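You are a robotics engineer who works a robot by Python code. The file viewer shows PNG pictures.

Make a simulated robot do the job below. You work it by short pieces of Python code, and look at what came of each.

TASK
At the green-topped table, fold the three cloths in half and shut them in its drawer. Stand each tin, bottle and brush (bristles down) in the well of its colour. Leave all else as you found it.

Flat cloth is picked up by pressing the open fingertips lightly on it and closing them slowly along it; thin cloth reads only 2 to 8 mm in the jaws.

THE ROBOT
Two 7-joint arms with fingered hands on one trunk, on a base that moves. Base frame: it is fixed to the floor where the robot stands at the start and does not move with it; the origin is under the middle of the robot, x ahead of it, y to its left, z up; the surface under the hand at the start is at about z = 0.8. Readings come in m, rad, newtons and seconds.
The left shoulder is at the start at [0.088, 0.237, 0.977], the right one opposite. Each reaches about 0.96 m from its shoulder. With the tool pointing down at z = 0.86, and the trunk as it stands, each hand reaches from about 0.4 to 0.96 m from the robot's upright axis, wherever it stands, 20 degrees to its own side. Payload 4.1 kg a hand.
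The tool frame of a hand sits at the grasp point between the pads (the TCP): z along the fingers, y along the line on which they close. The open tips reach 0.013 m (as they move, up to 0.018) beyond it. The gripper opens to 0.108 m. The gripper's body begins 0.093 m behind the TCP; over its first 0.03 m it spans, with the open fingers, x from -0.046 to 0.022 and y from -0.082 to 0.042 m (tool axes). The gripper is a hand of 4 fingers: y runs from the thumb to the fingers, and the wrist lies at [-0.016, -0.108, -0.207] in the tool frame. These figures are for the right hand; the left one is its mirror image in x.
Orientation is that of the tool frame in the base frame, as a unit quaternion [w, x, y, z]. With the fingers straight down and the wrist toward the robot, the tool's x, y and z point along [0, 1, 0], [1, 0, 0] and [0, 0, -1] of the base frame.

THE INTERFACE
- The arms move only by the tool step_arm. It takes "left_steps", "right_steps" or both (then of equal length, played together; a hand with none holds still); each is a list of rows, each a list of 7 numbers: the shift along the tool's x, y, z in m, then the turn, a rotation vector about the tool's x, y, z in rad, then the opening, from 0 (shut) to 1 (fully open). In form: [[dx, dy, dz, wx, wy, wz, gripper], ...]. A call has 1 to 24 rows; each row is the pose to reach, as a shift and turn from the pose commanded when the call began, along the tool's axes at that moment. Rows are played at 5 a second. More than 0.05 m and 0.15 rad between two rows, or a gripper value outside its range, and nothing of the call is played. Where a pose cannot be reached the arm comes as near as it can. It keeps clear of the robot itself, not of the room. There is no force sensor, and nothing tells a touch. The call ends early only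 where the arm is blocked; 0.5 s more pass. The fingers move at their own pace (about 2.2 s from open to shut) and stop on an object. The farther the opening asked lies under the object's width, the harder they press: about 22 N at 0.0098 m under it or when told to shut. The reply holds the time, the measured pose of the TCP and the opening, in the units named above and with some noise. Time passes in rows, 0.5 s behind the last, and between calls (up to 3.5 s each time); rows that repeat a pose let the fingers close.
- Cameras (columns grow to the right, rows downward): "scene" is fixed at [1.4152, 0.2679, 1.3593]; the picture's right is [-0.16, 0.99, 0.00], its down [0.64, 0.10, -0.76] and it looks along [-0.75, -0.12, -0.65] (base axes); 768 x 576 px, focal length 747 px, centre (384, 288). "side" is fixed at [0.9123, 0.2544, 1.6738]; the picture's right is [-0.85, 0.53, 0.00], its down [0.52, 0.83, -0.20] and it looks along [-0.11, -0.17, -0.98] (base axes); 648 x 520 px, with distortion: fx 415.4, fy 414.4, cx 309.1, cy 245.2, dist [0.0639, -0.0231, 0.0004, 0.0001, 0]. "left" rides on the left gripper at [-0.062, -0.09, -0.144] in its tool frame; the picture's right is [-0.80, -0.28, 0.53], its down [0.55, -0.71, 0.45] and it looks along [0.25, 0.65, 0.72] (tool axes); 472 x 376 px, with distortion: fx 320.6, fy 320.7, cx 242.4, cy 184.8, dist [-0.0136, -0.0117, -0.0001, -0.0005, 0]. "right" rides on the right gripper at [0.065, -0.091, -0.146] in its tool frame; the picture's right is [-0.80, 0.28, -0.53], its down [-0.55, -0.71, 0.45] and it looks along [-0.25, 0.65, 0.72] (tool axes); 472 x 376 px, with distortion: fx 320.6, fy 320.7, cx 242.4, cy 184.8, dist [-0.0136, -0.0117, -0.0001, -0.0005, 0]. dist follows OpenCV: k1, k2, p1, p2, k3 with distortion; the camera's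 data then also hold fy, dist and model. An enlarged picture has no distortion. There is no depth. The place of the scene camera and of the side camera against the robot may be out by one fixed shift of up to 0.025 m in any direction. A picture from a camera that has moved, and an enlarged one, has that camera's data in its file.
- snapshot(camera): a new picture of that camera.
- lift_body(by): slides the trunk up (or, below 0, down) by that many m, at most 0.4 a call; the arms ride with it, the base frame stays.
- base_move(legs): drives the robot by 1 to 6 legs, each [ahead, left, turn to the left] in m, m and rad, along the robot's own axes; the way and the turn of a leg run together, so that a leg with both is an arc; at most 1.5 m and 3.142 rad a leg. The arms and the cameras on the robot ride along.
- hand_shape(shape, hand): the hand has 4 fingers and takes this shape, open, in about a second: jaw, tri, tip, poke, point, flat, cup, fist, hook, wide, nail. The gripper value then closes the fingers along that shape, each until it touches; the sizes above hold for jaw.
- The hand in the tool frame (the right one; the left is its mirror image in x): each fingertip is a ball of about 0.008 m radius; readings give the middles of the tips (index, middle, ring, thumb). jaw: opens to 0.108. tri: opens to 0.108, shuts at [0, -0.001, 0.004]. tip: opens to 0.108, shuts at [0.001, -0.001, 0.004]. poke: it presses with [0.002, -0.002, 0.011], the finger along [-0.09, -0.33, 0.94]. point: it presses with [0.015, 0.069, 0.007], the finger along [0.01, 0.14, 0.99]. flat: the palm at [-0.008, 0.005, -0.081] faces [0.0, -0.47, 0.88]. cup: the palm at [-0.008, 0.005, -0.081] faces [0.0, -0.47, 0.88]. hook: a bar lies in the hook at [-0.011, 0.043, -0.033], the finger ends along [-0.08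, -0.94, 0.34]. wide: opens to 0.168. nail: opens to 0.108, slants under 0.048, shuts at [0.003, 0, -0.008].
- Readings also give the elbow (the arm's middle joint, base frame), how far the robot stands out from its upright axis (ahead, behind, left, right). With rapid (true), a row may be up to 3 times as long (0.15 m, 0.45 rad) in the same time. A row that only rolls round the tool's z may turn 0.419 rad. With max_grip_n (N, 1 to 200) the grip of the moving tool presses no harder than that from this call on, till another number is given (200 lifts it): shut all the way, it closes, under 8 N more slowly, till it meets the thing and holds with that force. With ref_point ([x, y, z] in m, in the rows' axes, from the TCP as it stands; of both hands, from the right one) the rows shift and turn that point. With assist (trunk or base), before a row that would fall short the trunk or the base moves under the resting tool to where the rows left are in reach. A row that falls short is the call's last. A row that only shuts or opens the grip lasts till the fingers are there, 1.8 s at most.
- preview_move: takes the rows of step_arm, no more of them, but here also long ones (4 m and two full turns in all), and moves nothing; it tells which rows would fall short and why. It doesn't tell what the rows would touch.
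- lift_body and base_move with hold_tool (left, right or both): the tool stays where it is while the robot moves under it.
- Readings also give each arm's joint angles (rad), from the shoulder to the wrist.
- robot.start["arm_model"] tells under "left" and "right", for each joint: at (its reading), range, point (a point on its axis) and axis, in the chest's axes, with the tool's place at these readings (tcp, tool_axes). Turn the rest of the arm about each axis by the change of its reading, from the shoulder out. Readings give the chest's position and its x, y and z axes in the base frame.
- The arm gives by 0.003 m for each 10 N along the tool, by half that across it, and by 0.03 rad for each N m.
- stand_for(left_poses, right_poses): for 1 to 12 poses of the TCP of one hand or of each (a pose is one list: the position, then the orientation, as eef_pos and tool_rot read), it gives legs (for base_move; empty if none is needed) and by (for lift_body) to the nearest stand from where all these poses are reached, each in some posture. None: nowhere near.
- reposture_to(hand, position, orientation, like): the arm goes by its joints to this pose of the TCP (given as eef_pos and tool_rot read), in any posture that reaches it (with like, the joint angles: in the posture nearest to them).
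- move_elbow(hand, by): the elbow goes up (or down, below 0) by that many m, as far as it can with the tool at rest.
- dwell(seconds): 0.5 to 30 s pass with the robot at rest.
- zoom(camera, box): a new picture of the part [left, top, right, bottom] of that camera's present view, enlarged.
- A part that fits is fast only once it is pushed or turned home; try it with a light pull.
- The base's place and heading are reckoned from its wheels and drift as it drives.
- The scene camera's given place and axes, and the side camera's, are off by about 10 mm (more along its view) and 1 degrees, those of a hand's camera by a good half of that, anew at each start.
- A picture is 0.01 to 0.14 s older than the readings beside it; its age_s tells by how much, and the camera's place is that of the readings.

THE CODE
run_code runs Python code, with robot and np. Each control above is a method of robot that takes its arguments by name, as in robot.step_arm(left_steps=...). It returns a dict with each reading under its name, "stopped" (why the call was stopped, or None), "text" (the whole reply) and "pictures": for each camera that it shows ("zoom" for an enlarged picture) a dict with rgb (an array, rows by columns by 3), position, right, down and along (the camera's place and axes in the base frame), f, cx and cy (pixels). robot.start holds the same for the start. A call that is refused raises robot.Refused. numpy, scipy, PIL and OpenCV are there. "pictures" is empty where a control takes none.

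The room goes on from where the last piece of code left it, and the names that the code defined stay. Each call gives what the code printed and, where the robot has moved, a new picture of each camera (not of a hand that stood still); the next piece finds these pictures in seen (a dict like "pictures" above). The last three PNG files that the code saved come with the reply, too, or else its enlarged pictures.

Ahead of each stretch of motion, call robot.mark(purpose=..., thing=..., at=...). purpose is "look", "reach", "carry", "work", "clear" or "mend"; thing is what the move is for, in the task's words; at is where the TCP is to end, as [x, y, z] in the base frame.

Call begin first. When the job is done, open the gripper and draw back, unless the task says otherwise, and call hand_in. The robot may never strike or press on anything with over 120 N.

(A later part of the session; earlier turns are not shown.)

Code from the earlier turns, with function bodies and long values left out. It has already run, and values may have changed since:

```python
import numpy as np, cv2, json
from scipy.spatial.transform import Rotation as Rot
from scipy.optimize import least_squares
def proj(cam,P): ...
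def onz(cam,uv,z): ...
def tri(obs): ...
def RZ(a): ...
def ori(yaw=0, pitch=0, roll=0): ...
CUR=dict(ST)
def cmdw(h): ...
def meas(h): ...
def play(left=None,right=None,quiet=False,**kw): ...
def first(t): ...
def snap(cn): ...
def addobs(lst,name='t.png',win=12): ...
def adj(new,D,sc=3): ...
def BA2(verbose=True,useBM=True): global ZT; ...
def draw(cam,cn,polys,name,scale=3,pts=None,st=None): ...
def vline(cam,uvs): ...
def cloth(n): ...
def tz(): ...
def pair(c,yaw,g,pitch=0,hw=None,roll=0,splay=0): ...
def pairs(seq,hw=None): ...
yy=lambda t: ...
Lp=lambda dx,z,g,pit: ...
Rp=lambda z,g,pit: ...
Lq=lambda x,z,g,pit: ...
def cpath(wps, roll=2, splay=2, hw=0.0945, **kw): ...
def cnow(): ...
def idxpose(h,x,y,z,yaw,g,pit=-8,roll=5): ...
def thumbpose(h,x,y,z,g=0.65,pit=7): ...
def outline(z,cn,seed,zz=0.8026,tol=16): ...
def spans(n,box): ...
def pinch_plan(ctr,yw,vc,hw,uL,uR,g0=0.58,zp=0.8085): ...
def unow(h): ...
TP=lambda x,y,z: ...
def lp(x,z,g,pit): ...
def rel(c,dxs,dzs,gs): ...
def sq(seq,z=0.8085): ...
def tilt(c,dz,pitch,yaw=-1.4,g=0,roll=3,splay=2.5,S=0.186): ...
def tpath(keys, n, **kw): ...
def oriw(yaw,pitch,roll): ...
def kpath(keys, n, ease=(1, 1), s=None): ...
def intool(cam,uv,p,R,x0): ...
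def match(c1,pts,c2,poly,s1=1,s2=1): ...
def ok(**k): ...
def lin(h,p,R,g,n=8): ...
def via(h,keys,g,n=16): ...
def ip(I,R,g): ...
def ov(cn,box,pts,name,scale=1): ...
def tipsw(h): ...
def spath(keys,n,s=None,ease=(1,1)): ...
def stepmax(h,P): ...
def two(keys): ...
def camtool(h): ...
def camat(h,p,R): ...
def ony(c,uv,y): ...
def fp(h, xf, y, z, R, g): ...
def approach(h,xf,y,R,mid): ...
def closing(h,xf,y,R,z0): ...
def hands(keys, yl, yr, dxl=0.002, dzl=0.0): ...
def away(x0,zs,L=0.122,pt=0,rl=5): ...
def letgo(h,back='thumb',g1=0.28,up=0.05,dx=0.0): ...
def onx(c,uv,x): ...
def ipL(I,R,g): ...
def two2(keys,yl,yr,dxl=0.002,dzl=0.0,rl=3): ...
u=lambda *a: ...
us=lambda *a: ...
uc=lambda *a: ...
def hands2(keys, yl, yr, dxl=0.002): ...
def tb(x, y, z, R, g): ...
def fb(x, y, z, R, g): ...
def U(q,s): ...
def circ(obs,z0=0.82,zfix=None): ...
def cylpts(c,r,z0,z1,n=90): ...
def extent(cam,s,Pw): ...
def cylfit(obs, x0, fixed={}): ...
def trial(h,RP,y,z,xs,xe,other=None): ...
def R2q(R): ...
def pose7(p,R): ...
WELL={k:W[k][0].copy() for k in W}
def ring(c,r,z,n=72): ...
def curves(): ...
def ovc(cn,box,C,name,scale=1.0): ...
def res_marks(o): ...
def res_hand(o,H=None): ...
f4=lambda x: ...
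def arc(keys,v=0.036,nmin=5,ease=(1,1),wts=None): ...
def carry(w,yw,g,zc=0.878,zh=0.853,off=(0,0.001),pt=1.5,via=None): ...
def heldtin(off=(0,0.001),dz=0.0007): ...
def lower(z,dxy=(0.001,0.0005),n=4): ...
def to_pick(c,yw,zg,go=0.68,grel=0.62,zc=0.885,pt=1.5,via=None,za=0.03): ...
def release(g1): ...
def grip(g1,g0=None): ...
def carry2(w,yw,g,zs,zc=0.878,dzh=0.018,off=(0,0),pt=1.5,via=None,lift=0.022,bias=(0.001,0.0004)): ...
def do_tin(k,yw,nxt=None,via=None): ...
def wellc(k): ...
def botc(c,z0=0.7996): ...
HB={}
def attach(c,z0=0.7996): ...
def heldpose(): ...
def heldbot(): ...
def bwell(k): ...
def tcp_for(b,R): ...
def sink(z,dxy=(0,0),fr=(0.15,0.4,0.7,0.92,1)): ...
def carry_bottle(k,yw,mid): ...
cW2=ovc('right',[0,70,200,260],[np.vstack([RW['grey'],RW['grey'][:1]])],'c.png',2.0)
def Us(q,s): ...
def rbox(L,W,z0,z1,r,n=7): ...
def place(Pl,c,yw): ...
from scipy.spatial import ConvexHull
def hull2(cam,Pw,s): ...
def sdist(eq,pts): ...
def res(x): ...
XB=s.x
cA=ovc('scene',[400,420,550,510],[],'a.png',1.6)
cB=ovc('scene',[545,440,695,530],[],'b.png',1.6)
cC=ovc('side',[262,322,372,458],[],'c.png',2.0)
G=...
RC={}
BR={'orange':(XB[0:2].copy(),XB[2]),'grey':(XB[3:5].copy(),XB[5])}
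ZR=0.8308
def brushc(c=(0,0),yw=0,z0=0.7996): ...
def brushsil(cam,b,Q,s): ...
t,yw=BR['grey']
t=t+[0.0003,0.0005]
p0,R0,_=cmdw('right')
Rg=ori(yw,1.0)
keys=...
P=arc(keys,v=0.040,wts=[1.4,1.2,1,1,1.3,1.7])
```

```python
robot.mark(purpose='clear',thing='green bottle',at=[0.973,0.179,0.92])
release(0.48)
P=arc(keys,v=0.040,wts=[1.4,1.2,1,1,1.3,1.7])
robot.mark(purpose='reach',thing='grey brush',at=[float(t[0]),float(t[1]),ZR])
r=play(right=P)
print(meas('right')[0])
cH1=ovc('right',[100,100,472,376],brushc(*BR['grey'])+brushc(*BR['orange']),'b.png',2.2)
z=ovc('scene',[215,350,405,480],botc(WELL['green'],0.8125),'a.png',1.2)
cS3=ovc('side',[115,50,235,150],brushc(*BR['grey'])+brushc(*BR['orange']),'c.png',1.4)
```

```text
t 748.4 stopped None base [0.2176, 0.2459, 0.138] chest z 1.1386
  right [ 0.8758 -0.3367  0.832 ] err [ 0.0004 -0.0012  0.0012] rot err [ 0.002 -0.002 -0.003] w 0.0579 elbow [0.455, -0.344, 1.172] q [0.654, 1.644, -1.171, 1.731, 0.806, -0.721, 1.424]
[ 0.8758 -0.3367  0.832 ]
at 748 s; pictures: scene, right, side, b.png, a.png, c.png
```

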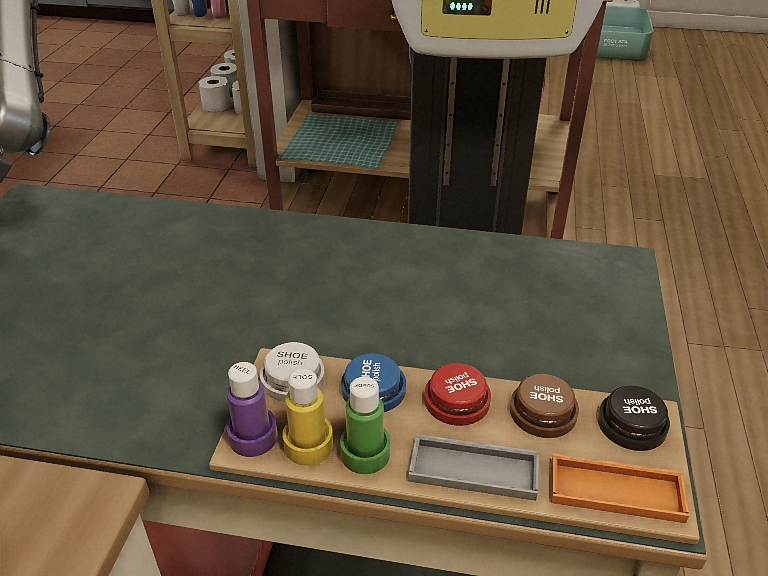

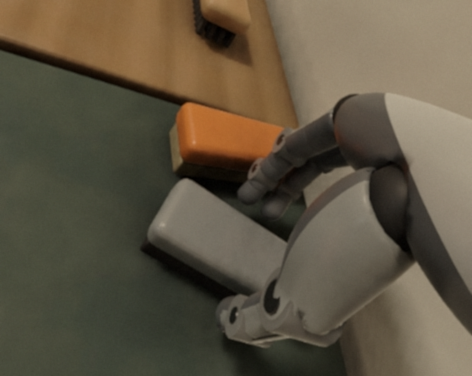

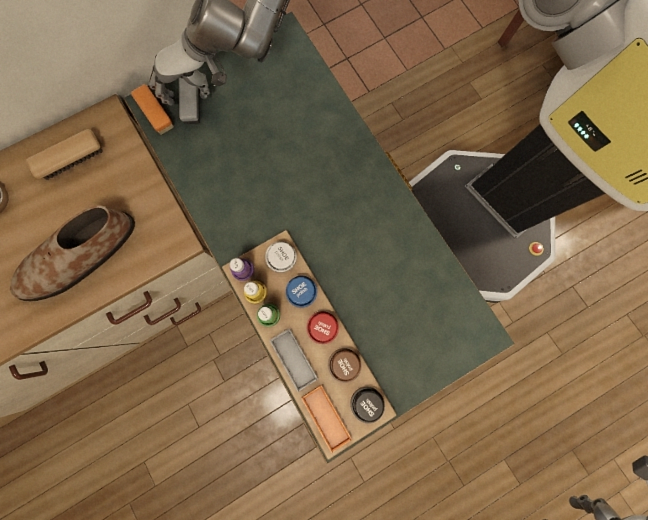

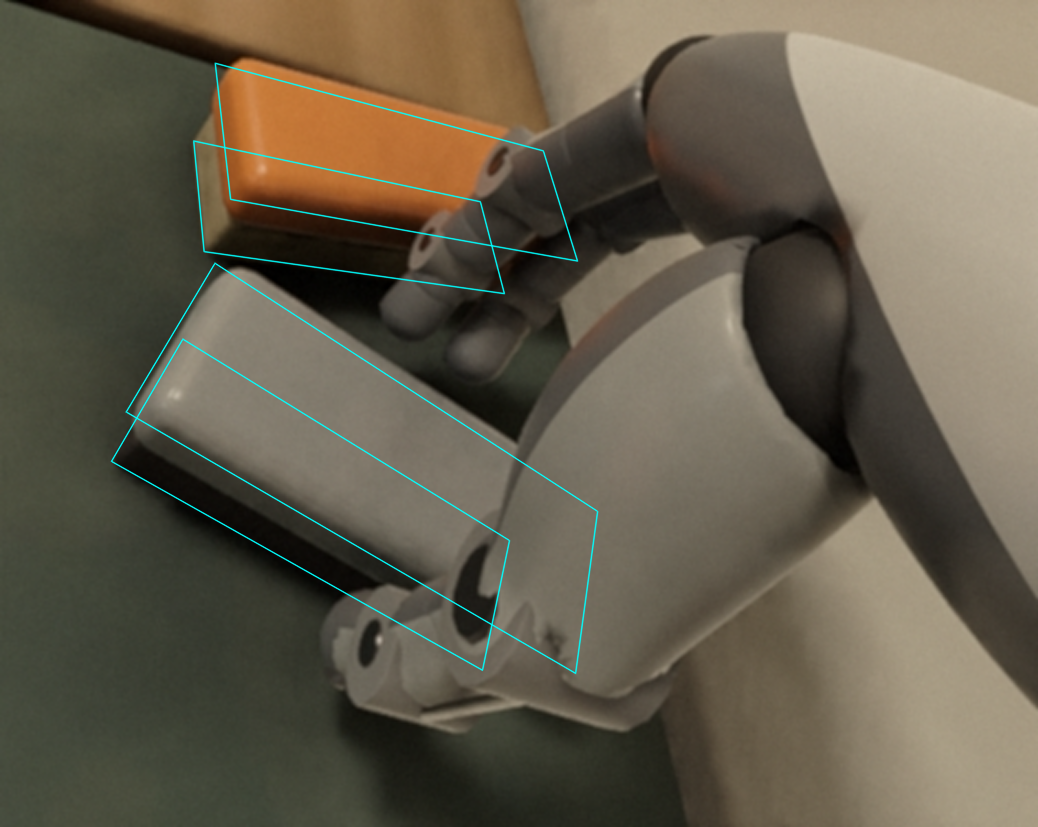

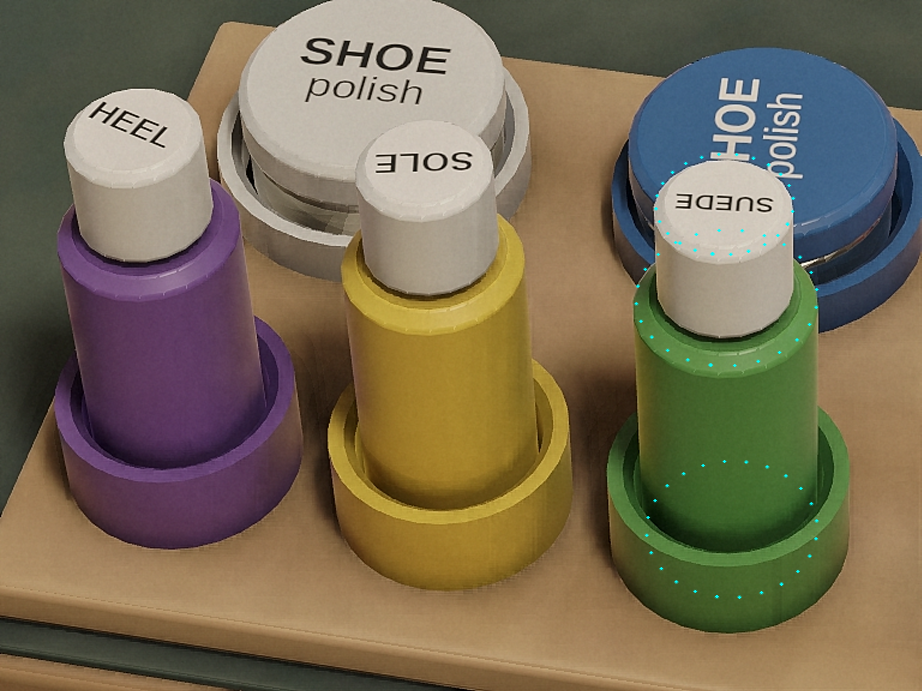

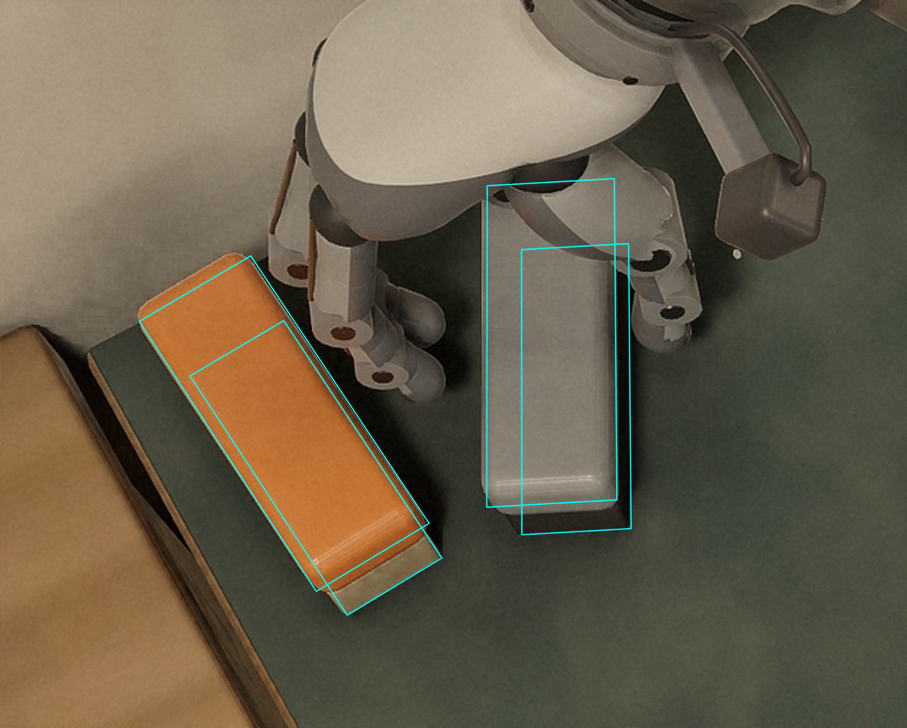

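```python
p,R,g=cmdw('right');e=p+R@np.array([0,-0.0013,0])
r=play(right=[(e,R,g+(0.27-g)*f) for f in (0.35,0.7,1,1)]);print(CUR['right_fingertips'])
cH2=ovc('right',[110,150,330,376],brushc(*BR['grey']),'b.png',2.0)
cS3=ovc('side',[115,50,235,150],brushc(*BR['grey'])+brushc(*BR['orange']),'c.png',1.4)
```

```text
t 750.3 stopped None base [0.2176, 0.2459, 0.138] chest z 1.1386
  right [ 0.8747 -0.3353  0.8316] err [ 0.0004 -0.0004  0.0008] rot err [ 0.002 -0.002 -0.001] w 0.0368 elbow [0.454, -0.344, 1.172] q [0.651, 1.646, -1.171, 1.738, 0.801, -0.723, 1.431]
[[0.0095, 0.0258, 0.0041], [-0.0096, 0.0263, 0.0045], [-0.0279, -0.0069, -0.0677], [-0.002, -0.0249, 0.0028]]
at 750 s; pictures: scene, right, side, b.png, c.png
```

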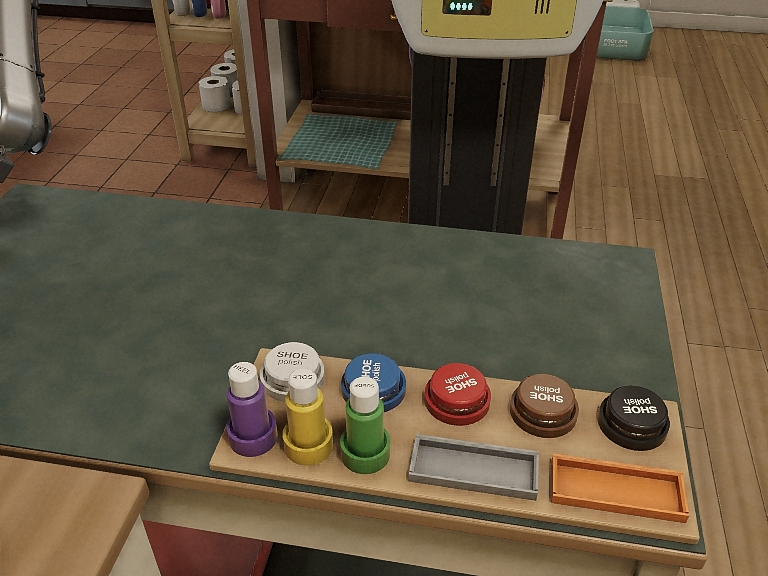

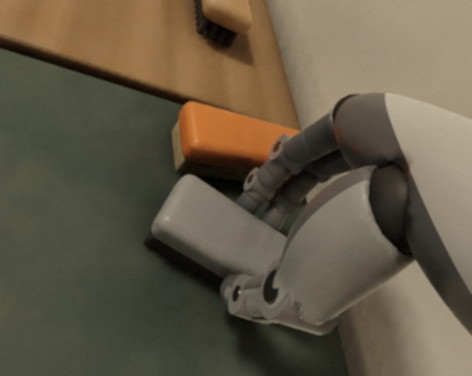

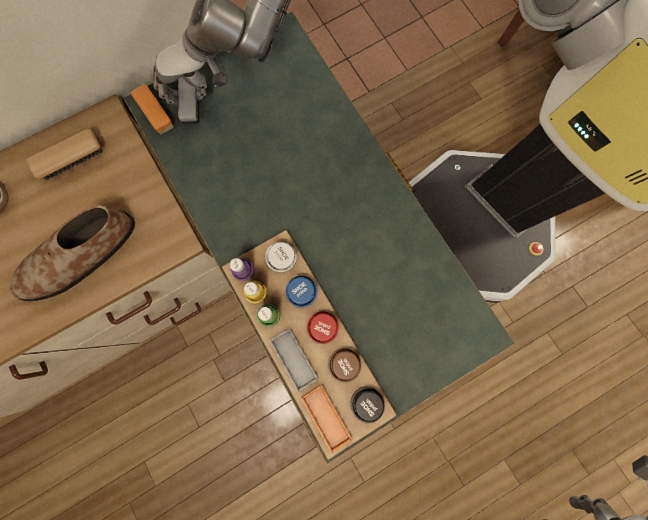

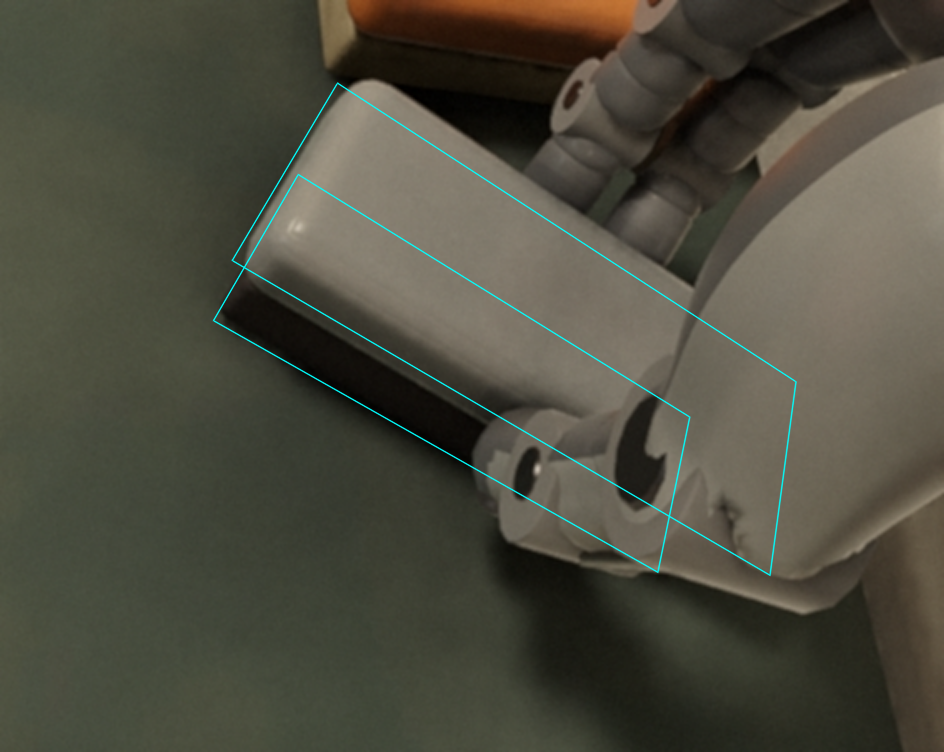

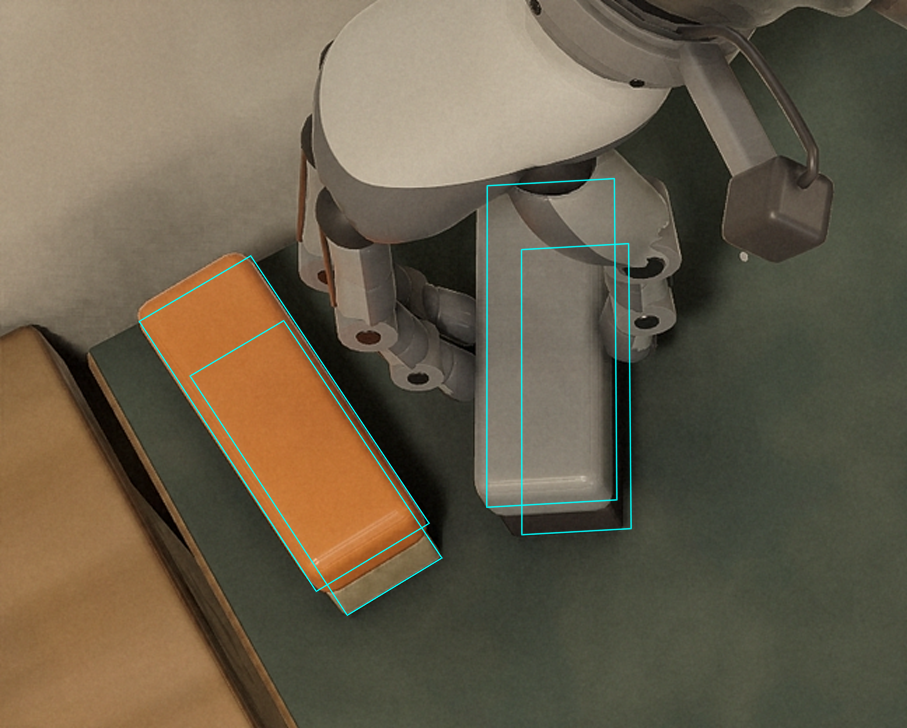

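```python
def attachb(yw,o=(-0.001,0.0006)):
    p,R=meas('right');c=p+R@np.array([o[0],o[1],0.004]);HB['o']=R.T@(np.array([c[0],c[1],0.7996])-p);HB['Q']=R.T@RZ(np.radians(yw));print('in hand',np.round(HB['o'],4))
def heldbr():
    b,Q=heldpose();return [b+C@Q.T for C in brushc((0,0),0,0.0)]
YW=-1.35
def rwell(k):
    def rect(W,L,z): return np.array([[-W/2,-L/2,z],[W/2,-L/2,z],[W/2,L/2,z],[-W/2,L/2,z],[-W/2,-L/2,z]])
    return [place(rect(0.0466,0.1148,0.8232),RC[k],YW)]
def clear_bottles(P):
    pts=np.array([[sx*0.055,sy*0.02,0] for sx in np.linspace(-1,1,9) for sy in(-1,1)]+[[x,0.052,-0.02] for x in(-0.04,-0.02,0,0.02)]+[[-0.051,y,-0.07] for y in(-0.05,0,0.05)])
    m=9
    for i in range(len(P)-1):
        for f in np.linspace(0,1,5):
            p=P[i][0]*(1-f)+P[i+1][0]*f;W_=p+pts@P[i][1].T
            for k in('purple','yellow','green'): m=min(m,np.linalg.norm(W_[:,:2]-WELL[k][:2],axis=1).min()-0.0165)
    return m
attachb(BR['grey'][1])
p0,R0,g=cmdw('right');pm,Rm=meas('right')
Rw=RZ(np.radians(YW))@HB['Q'].T
h=tcp_for([*(RC['grey']+[0.0005,-0.0004]),0.8285],Rw)
keys=[((p0[0],p0[1]+0.003,p0[2]+0.022),R0,g),((0.876,-0.27,0.878),ori(-25,1),g),((0.876,0.02,0.893),ori(-8,1),g),((0.882,0.215,0.893),Rw,g),((0.925,0.272,0.888),Rw,g),((h[0]-0.012,h[1],0.874),Rw,g),(h,Rw,g)]
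P=arc(keys,v=0.042,wts=[1.6,1.1,1,1,1.1,1.3,2.0])
print(len(P),ok(right=P[:24]),clear_bottles(P));print(np.round([p[0] for p in P],3))
```

```text
in hand [-0.0011  0.0001  0.032 ]
20 OK 0.014959764613605736
[[ 0.874 -0.334  0.842]
 [ 0.874 -0.326  0.859]
 [ 0.876 -0.288  0.875]
 [ 0.876 -0.248  0.88 ]
 [ 0.876 -0.209  0.884]
 [ 0.876 -0.167  0.887]
 [ 0.876 -0.125  0.889]
 [ 0.876 -0.082  0.891]
 [ 0.876 -0.04   0.892]
 [ 0.876  0.003  0.893]
 [ 0.876  0.045  0.893]
 [ 0.877  0.089  0.893]
 [ 0.878  0.132  0.893]
 [ 0.879  0.174  0.893]
 [ 0.882  0.211  0.893]
 [ 0.897  0.247  0.892]
 [ 0.925  0.272  0.888]
 [ 0.956  0.28   0.878]
 [ 0.972  0.281  0.867]
 [ 0.976  0.281  0.86 ]]
at 750 s; pictures: scene, side
```

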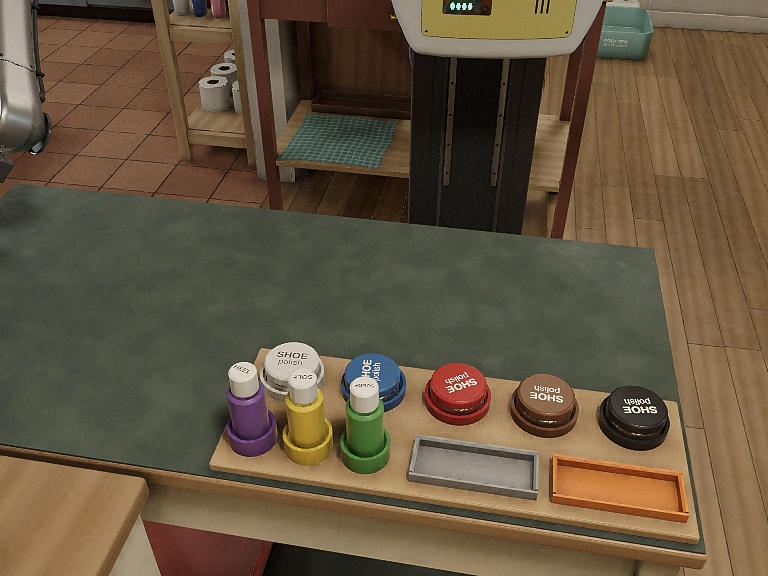

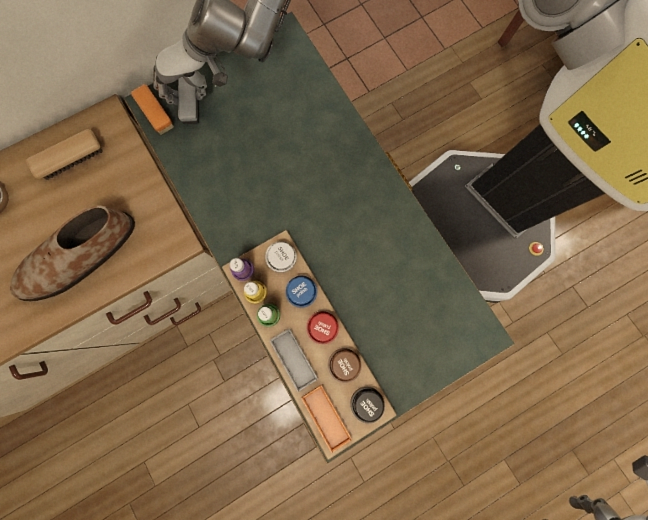

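```python
robot.mark(purpose='carry',thing='grey brush',at=[float(h[0]),float(h[1]),0.8445])
r=play(right=P)
b,Q=heldpose();print(b,RC['grey'],np.degrees(Rot.from_matrix(Q).as_rotvec()))
cH3=ovc('right',[90,150,330,376],rwell('grey')+heldbr(),'b.png',2.2)
cA3=ovc('scene',[400,400,550,510],rwell('grey')+heldbr(),'a.png',1.5)
cS4=ovc('side',[255,320,335,400],rwell('grey')+heldbr(),'c.png',1.4)
```

```text
t 755.5 stopped None base [0.2177, 0.2459, 0.138] chest z 1.1383
  right [0.9762 0.2808 0.8615] err [ 0.0002 -0.0003  0.001 ] rot err [-0.002 -0.     0.005] w 0.0371 elbow [0.704, -0.042, 1.073] q [1.251, 0.599, -1.3, 1.583, 0.698, -1.351, 1.48]
[0.9768 0.2797 0.8295] [0.9762 0.2805] [-0.0907 -0.0109 -1.0403]
at 756 s; pictures: scene, right, side, b.png, a.png, c.png
```

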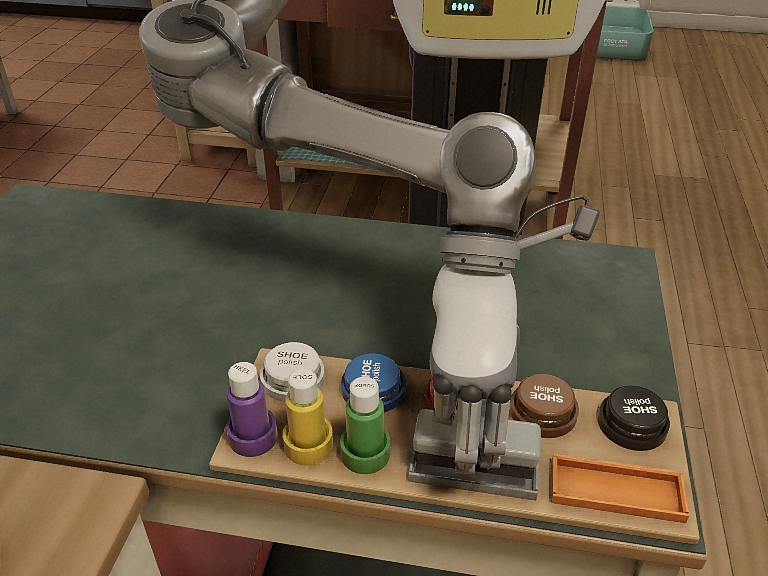

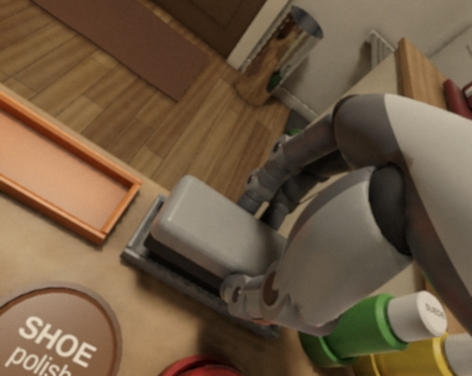

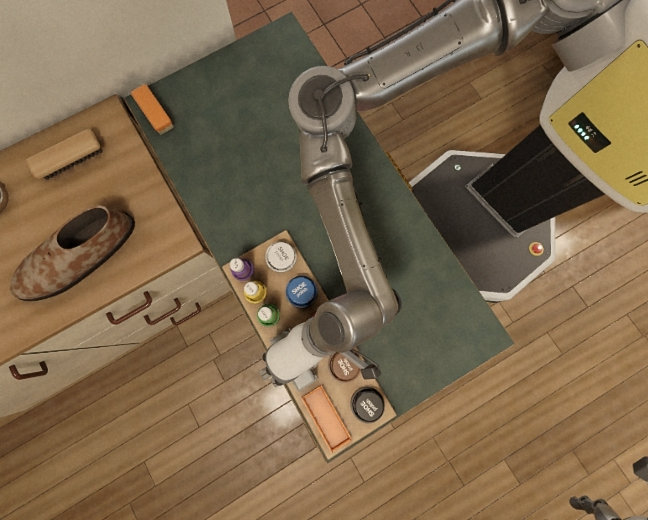

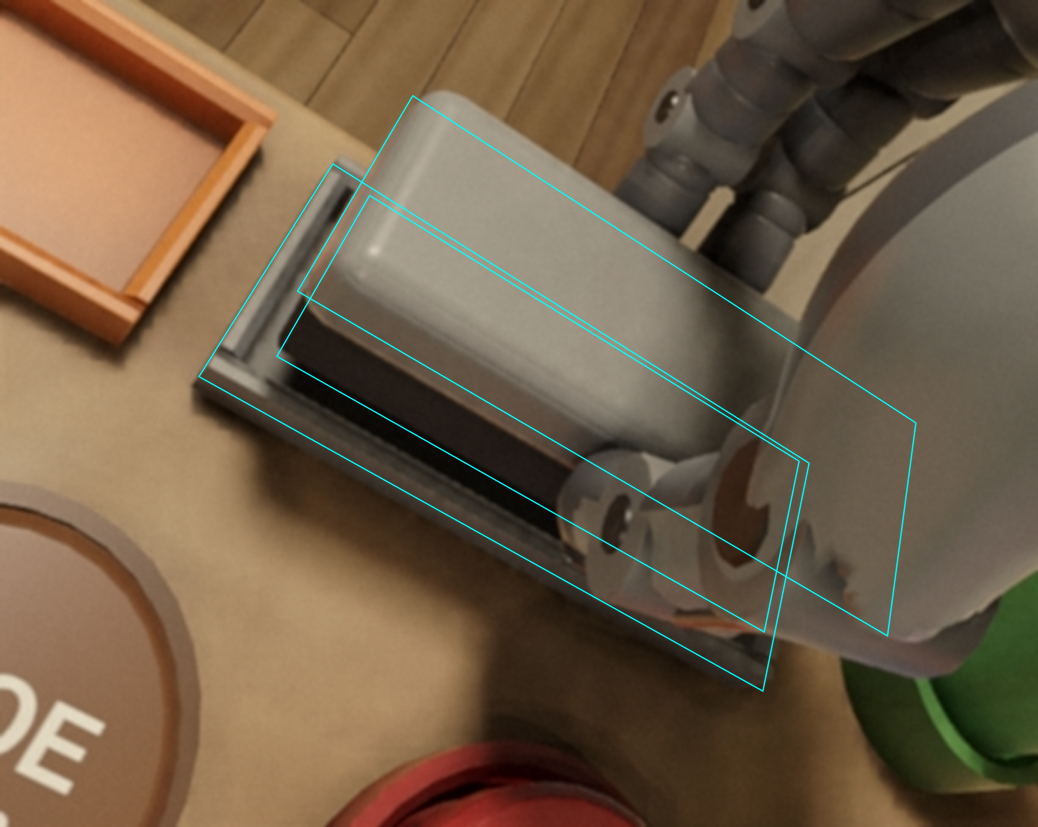

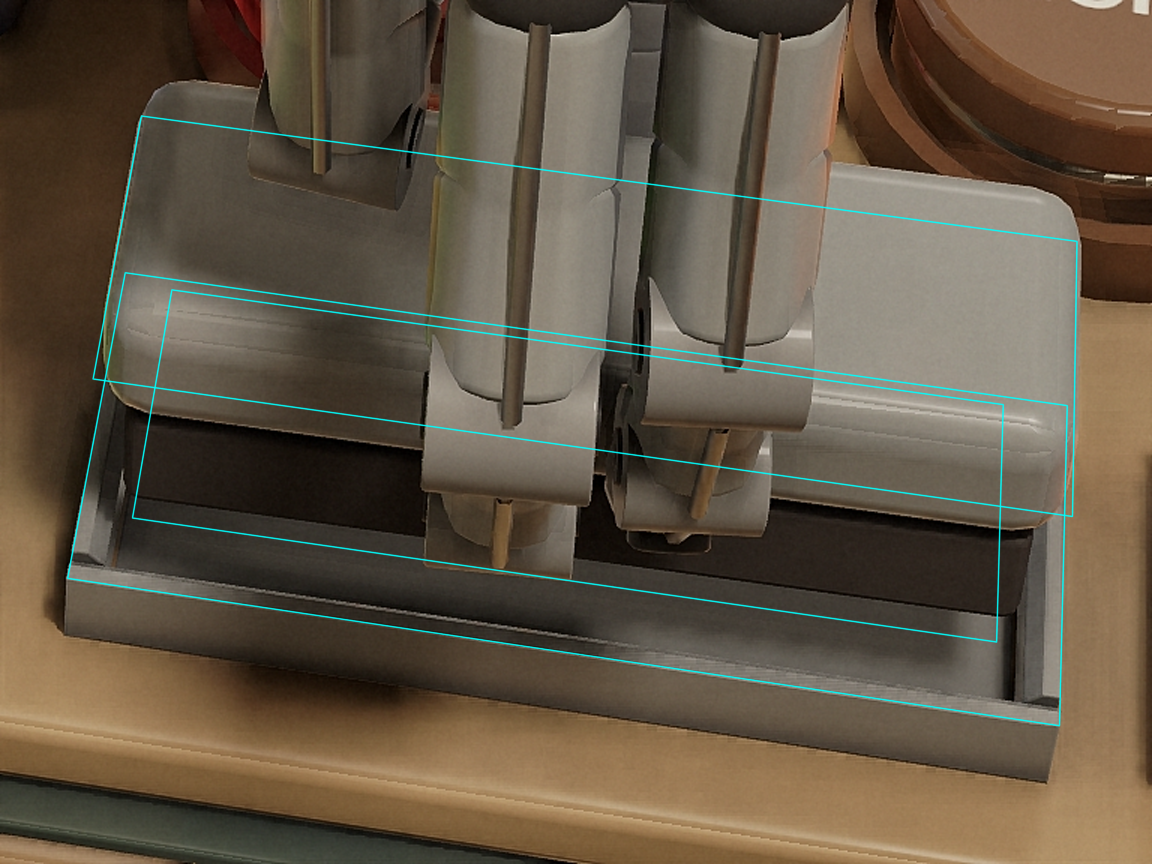

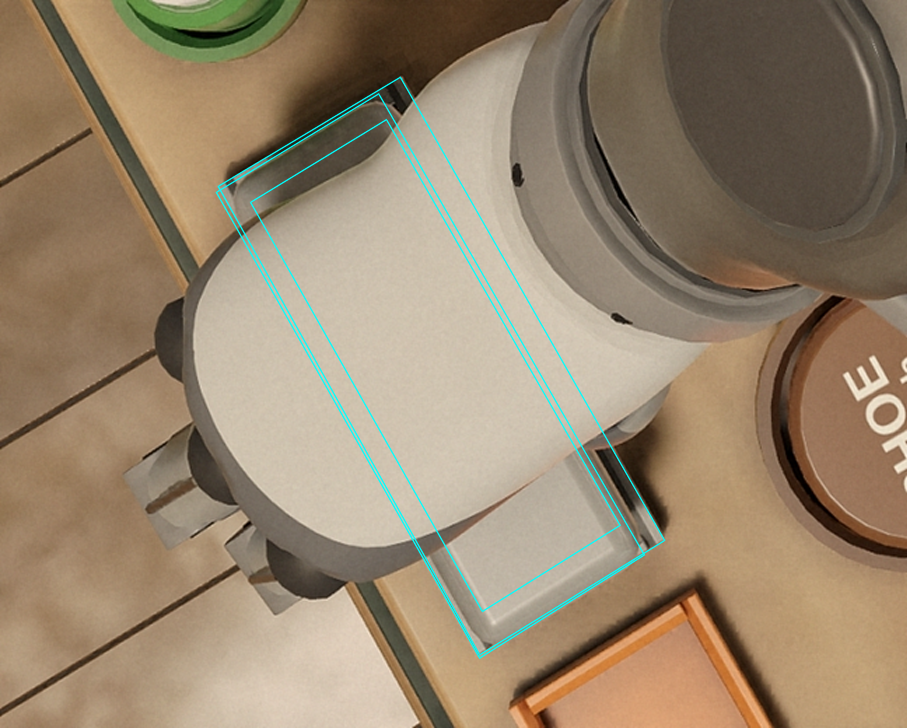

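```python
B0=rbox(0.11,0.04,0.0172,0.0379,0.0065)
def fitbrush(obs,b,Q):
    def pose(x): return b+x[:3],Rot.from_rotvec(x[3:]).as_matrix()@Q
    def res(x):
        bb,QQ=pose(x);Pw=B0@QQ.T+bb
        return np.concatenate([wt*sdist(hull2(cam,Pw,s)[1],pts)/ppm for cam,s,ppm,wt,pts in obs]+[x[3:]*3])
    s=least_squares(res,np.full(6,1e-4),x_scale=[.001]*3+[.02]*3,diff_step=None,loss='soft_l1',f_scale=0.5)
    bb,QQ=pose(s.x);print(np.round(bb,4),np.round(np.degrees(Rot.from_matrix(QQ).as_rotvec()),2),np.round(s.fun,1));return bb,QQ
oS=(cA3,1.5,8.5,1,[(190,80),(250,86),(840,163),(950,176),(1030,186),(1081,260),(1076,460),(1030,528),(900,514),(790,500),(400,446),(250,427),(150,412),(106,345),(122,230),(140,130)])
oH=(cH3,2.2,7,1,[(470,97),(560,155),(640,210),(780,305),(395,130),(350,205),(310,275),(325,325),(420,382),(560,462)])
oD=(cS4,1.4,4.5,1,[(245,172),(310,135),(370,102),(500,643),(560,608),(630,565),(437,565),(470,622),(600,478),(632,538)])
bb,QQ=fitbrush([oS,oD],b,Q)
fitbrush([oS,oD,oH],b,Q)
print('bristle front edge',np.round(onz(cA3,Us([(128,496),(1016,615)],1.5),bb[2]),4))
```

```text
[0.9753 0.2802 0.829 ] [ 0.62 -0.64 -1.3 ] [ 0.1  0.2 -0.   0.1  0.1 -0.1  0.3  0.1 -0.1  0.1 -0.   0.1  0.  -0.3 -0.4 -0.3  0.5  0.  -0.1 -0.2 -0.4 -0.1 -0.6 -0.8 -1.9 -1.6  0.  -0.  -0. ]
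[0.9771 0.2799 0.8306] [ 0.54 -1.56 -1.19] [ 0.   0.2 -0.1  0.1  0.1 -0.   0.3  0.2  0.1  0.2  0.   0.2  0.  -0.7 -0.8 -0.6  0.1 -0.3  0.2 -0.7 -0.3  0.5 -2.  -2.2 -0.4 -0.3  0.1  0.4  0.2  0.1 -0.4
 -0.5 -0.5  0.1  0.2 -0.1  0.  -0.1 -0. ]
bristle front edge [[0.9897 0.2285 0.829 ]
 [0.9906 0.3317 0.829 ]]
at 756 s; pictures: none, as the robot has not moved
```

```python
r=sink(0.8434,(0.0003,0.0006))
b,Q=heldpose();print(b,np.degrees(Rot.from_matrix(Q).as_rotvec()))
cH3=ovc('right',[90,150,330,376],rwell('grey'),'b.png',1.8)
cA3=ovc('scene',[400,400,550,510],rwell('grey')+heldbr()[1:],'a.png',1.3)
```

```text
t 757.0 stopped None base [0.2177, 0.2459, 0.138] chest z 1.1383
  right [0.9763 0.2817 0.8445] err [-0.     -0.      0.0011] rot err [-0.002 -0.     0.003] w 0.0371 elbow [0.702, -0.04, 1.063] q [1.229, 0.585, -1.311, 1.562, 0.674, -1.332, 1.487]
[0.9769 0.2806 0.8125] [-0.0892 -0.0106 -1.2023]
at 757 s; pictures: scene, right, side, b.png, a.png
```

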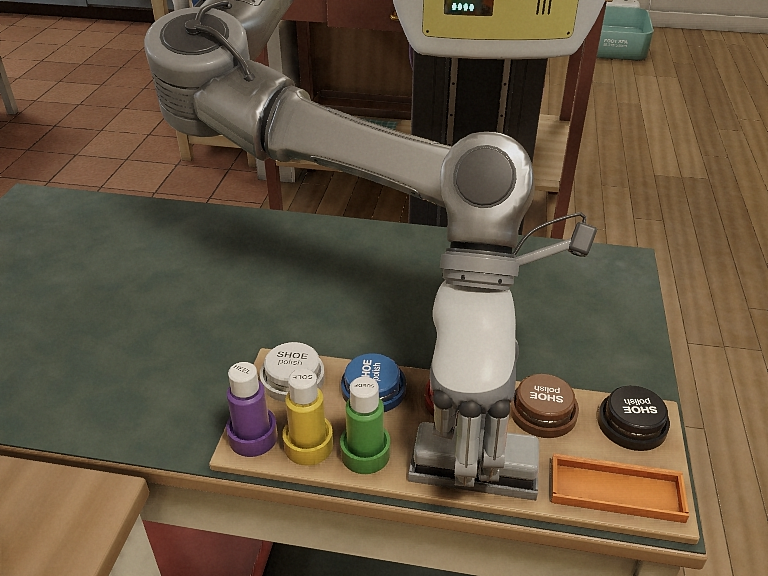

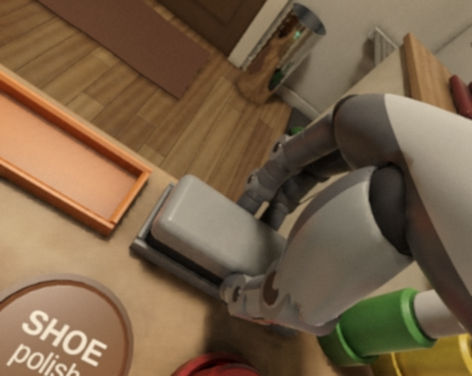

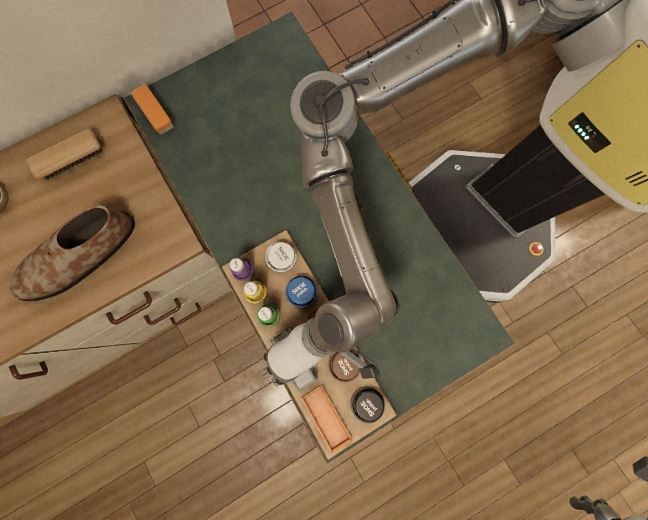

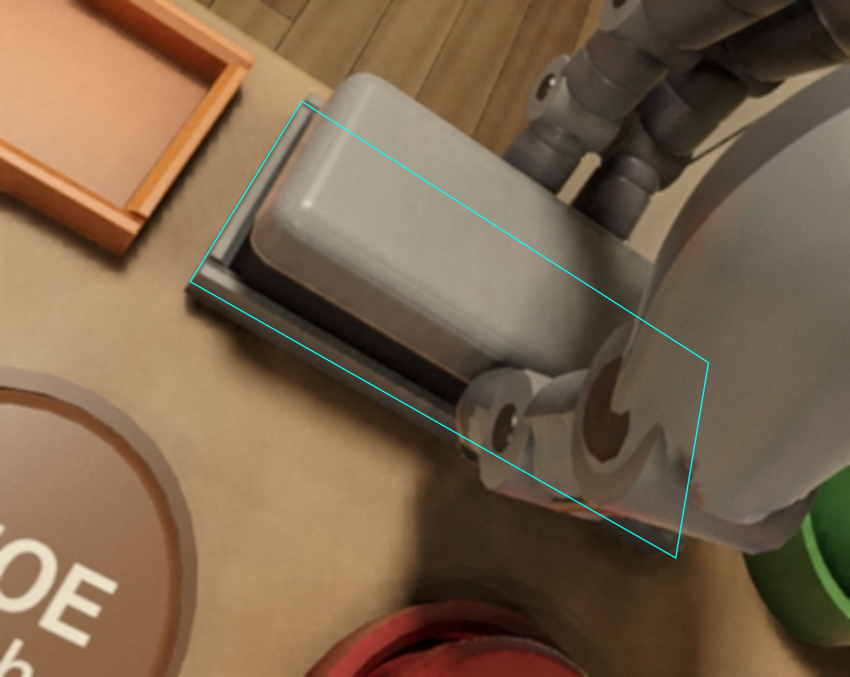

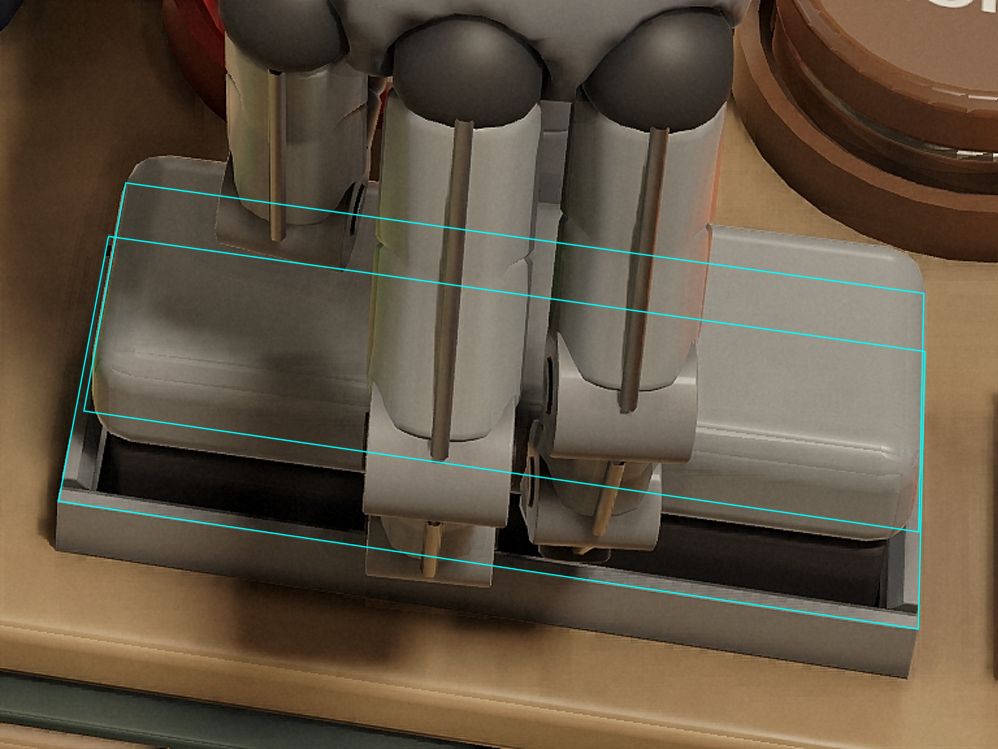

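```python
t=np.array([0.9566,-0.3550]);yw=BR['orange'][1]
p0,R0,_=cmdw('right');Rg=ori(yw,1.0,-7)
keys=[((p0[0],p0[1],p0[2]+0.028),R0,0.52),((0.972,0.258,0.918),R0,0.54),((0.962,0.13,0.946),ori(-0.5,1,-1.5),0.55),((0.958,-0.12,0.928),ori(1,1,-5),0.55),((t[0],t[1]+0.055,0.885),Rg,0.55),((*t,0.858),Rg,0.55),((*t,ZR),Rg,0.55)]
P=arc(keys,v=0.042,wts=[1.4,1.1,1,1,1,1.3,1.7])
print(len(P),ok(right=P));print(np.round([p[0] for p in P],3))
print(ok(right=[(np.array([0.9793,0.408,0.86]),ori(YW,1,-7),0.3),(np.array([0.9793,0.408,0.8434]),ori(YW,1,-7),0.3)]))
```

```text
21 OK
[[ 0.976  0.282  0.855]
 [ 0.976  0.281  0.879]
 [ 0.973  0.262  0.915]
 [ 0.969  0.233  0.929]
 [ 0.965  0.192  0.94 ]
 [ 0.963  0.147  0.945]
 [ 0.961  0.106  0.946]
 [ 0.96   0.066  0.944]
 [ 0.96   0.025  0.942]
 [ 0.959 -0.016  0.939]
 [ 0.959 -0.057  0.935]
 [ 0.958 -0.097  0.931]
 [ 0.958 -0.138  0.926]
 [ 0.957 -0.18   0.918]
 [ 0.957 -0.221  0.909]
 [ 0.957 -0.261  0.898]
 [ 0.957 -0.296  0.886]
 [ 0.957 -0.332  0.874]
 [ 0.957 -0.355  0.859]
 [ 0.957 -0.355  0.842]
 [ 0.957 -0.355  0.831]]
OK
at 757 s; pictures: scene, side
```

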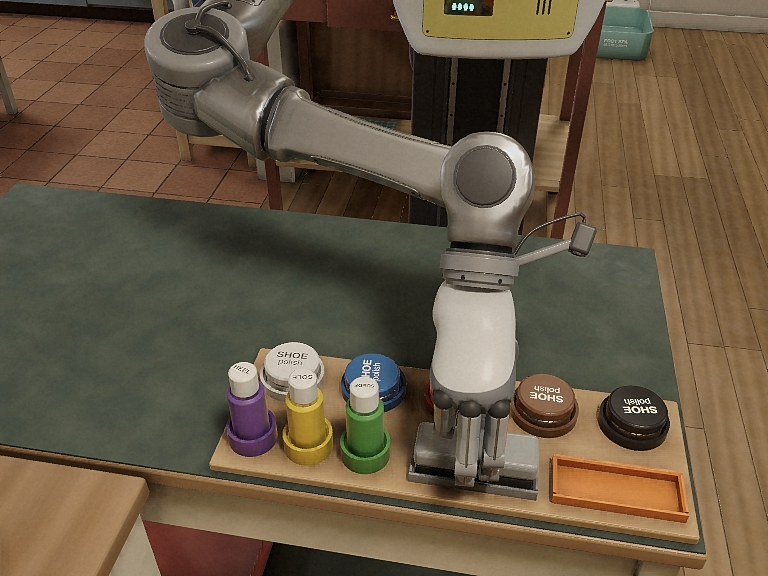

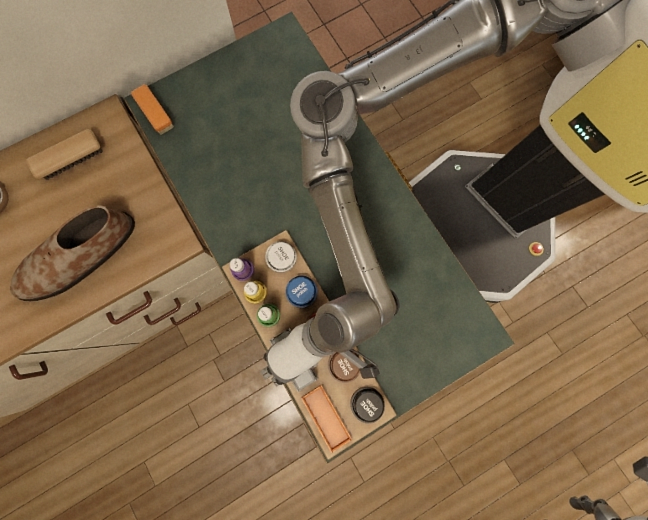

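```python
robot.mark(purpose='clear',thing='grey brush',at=[0.976,0.281,0.88])
release(0.48)
P=arc(keys,v=0.042,wts=[1.4,1.1,1,1,1,1.3,1.7])
robot.mark(purpose='reach',thing='orange brush',at=[float(t[0]),float(t[1]),ZR])
r=play(right=P)
print(meas('right')[0]);print(tipsw('right'))
cH1=ovc('right',[110,150,330,376],brushc(*BR['orange']),'b.png',2.0)
cA4=ovc('scene',[400,400,550,510],rwell('grey'),'a.png',1.3)
cS3=ovc('side',[90,10,230,150],brushc(*BR['orange']),'c.png',1.6)
```

```text
t 763.7 stopped None base [0.2176, 0.2459, 0.138] chest z 1.1385
  right [ 0.9567 -0.3564  0.8323] err [ 0.0001 -0.0014  0.0015] rot err [-0.001 -0.004  0.001] w 0.0576 elbow [0.515, -0.318, 1.141] q [0.838, 1.468, -1.194, 1.349, 1.335, -0.55, 0.335]
[ 0.9567 -0.3564  0.8323]
[[ 0.9924 -0.3453  0.8281]
 [ 0.994  -0.3648  0.8297]
 [ 0.9493 -0.3769  0.895 ]
 [ 0.9188 -0.3626  0.8306]]
at 764 s; pictures: scene, right, side, b.png, a.png, c.png
```

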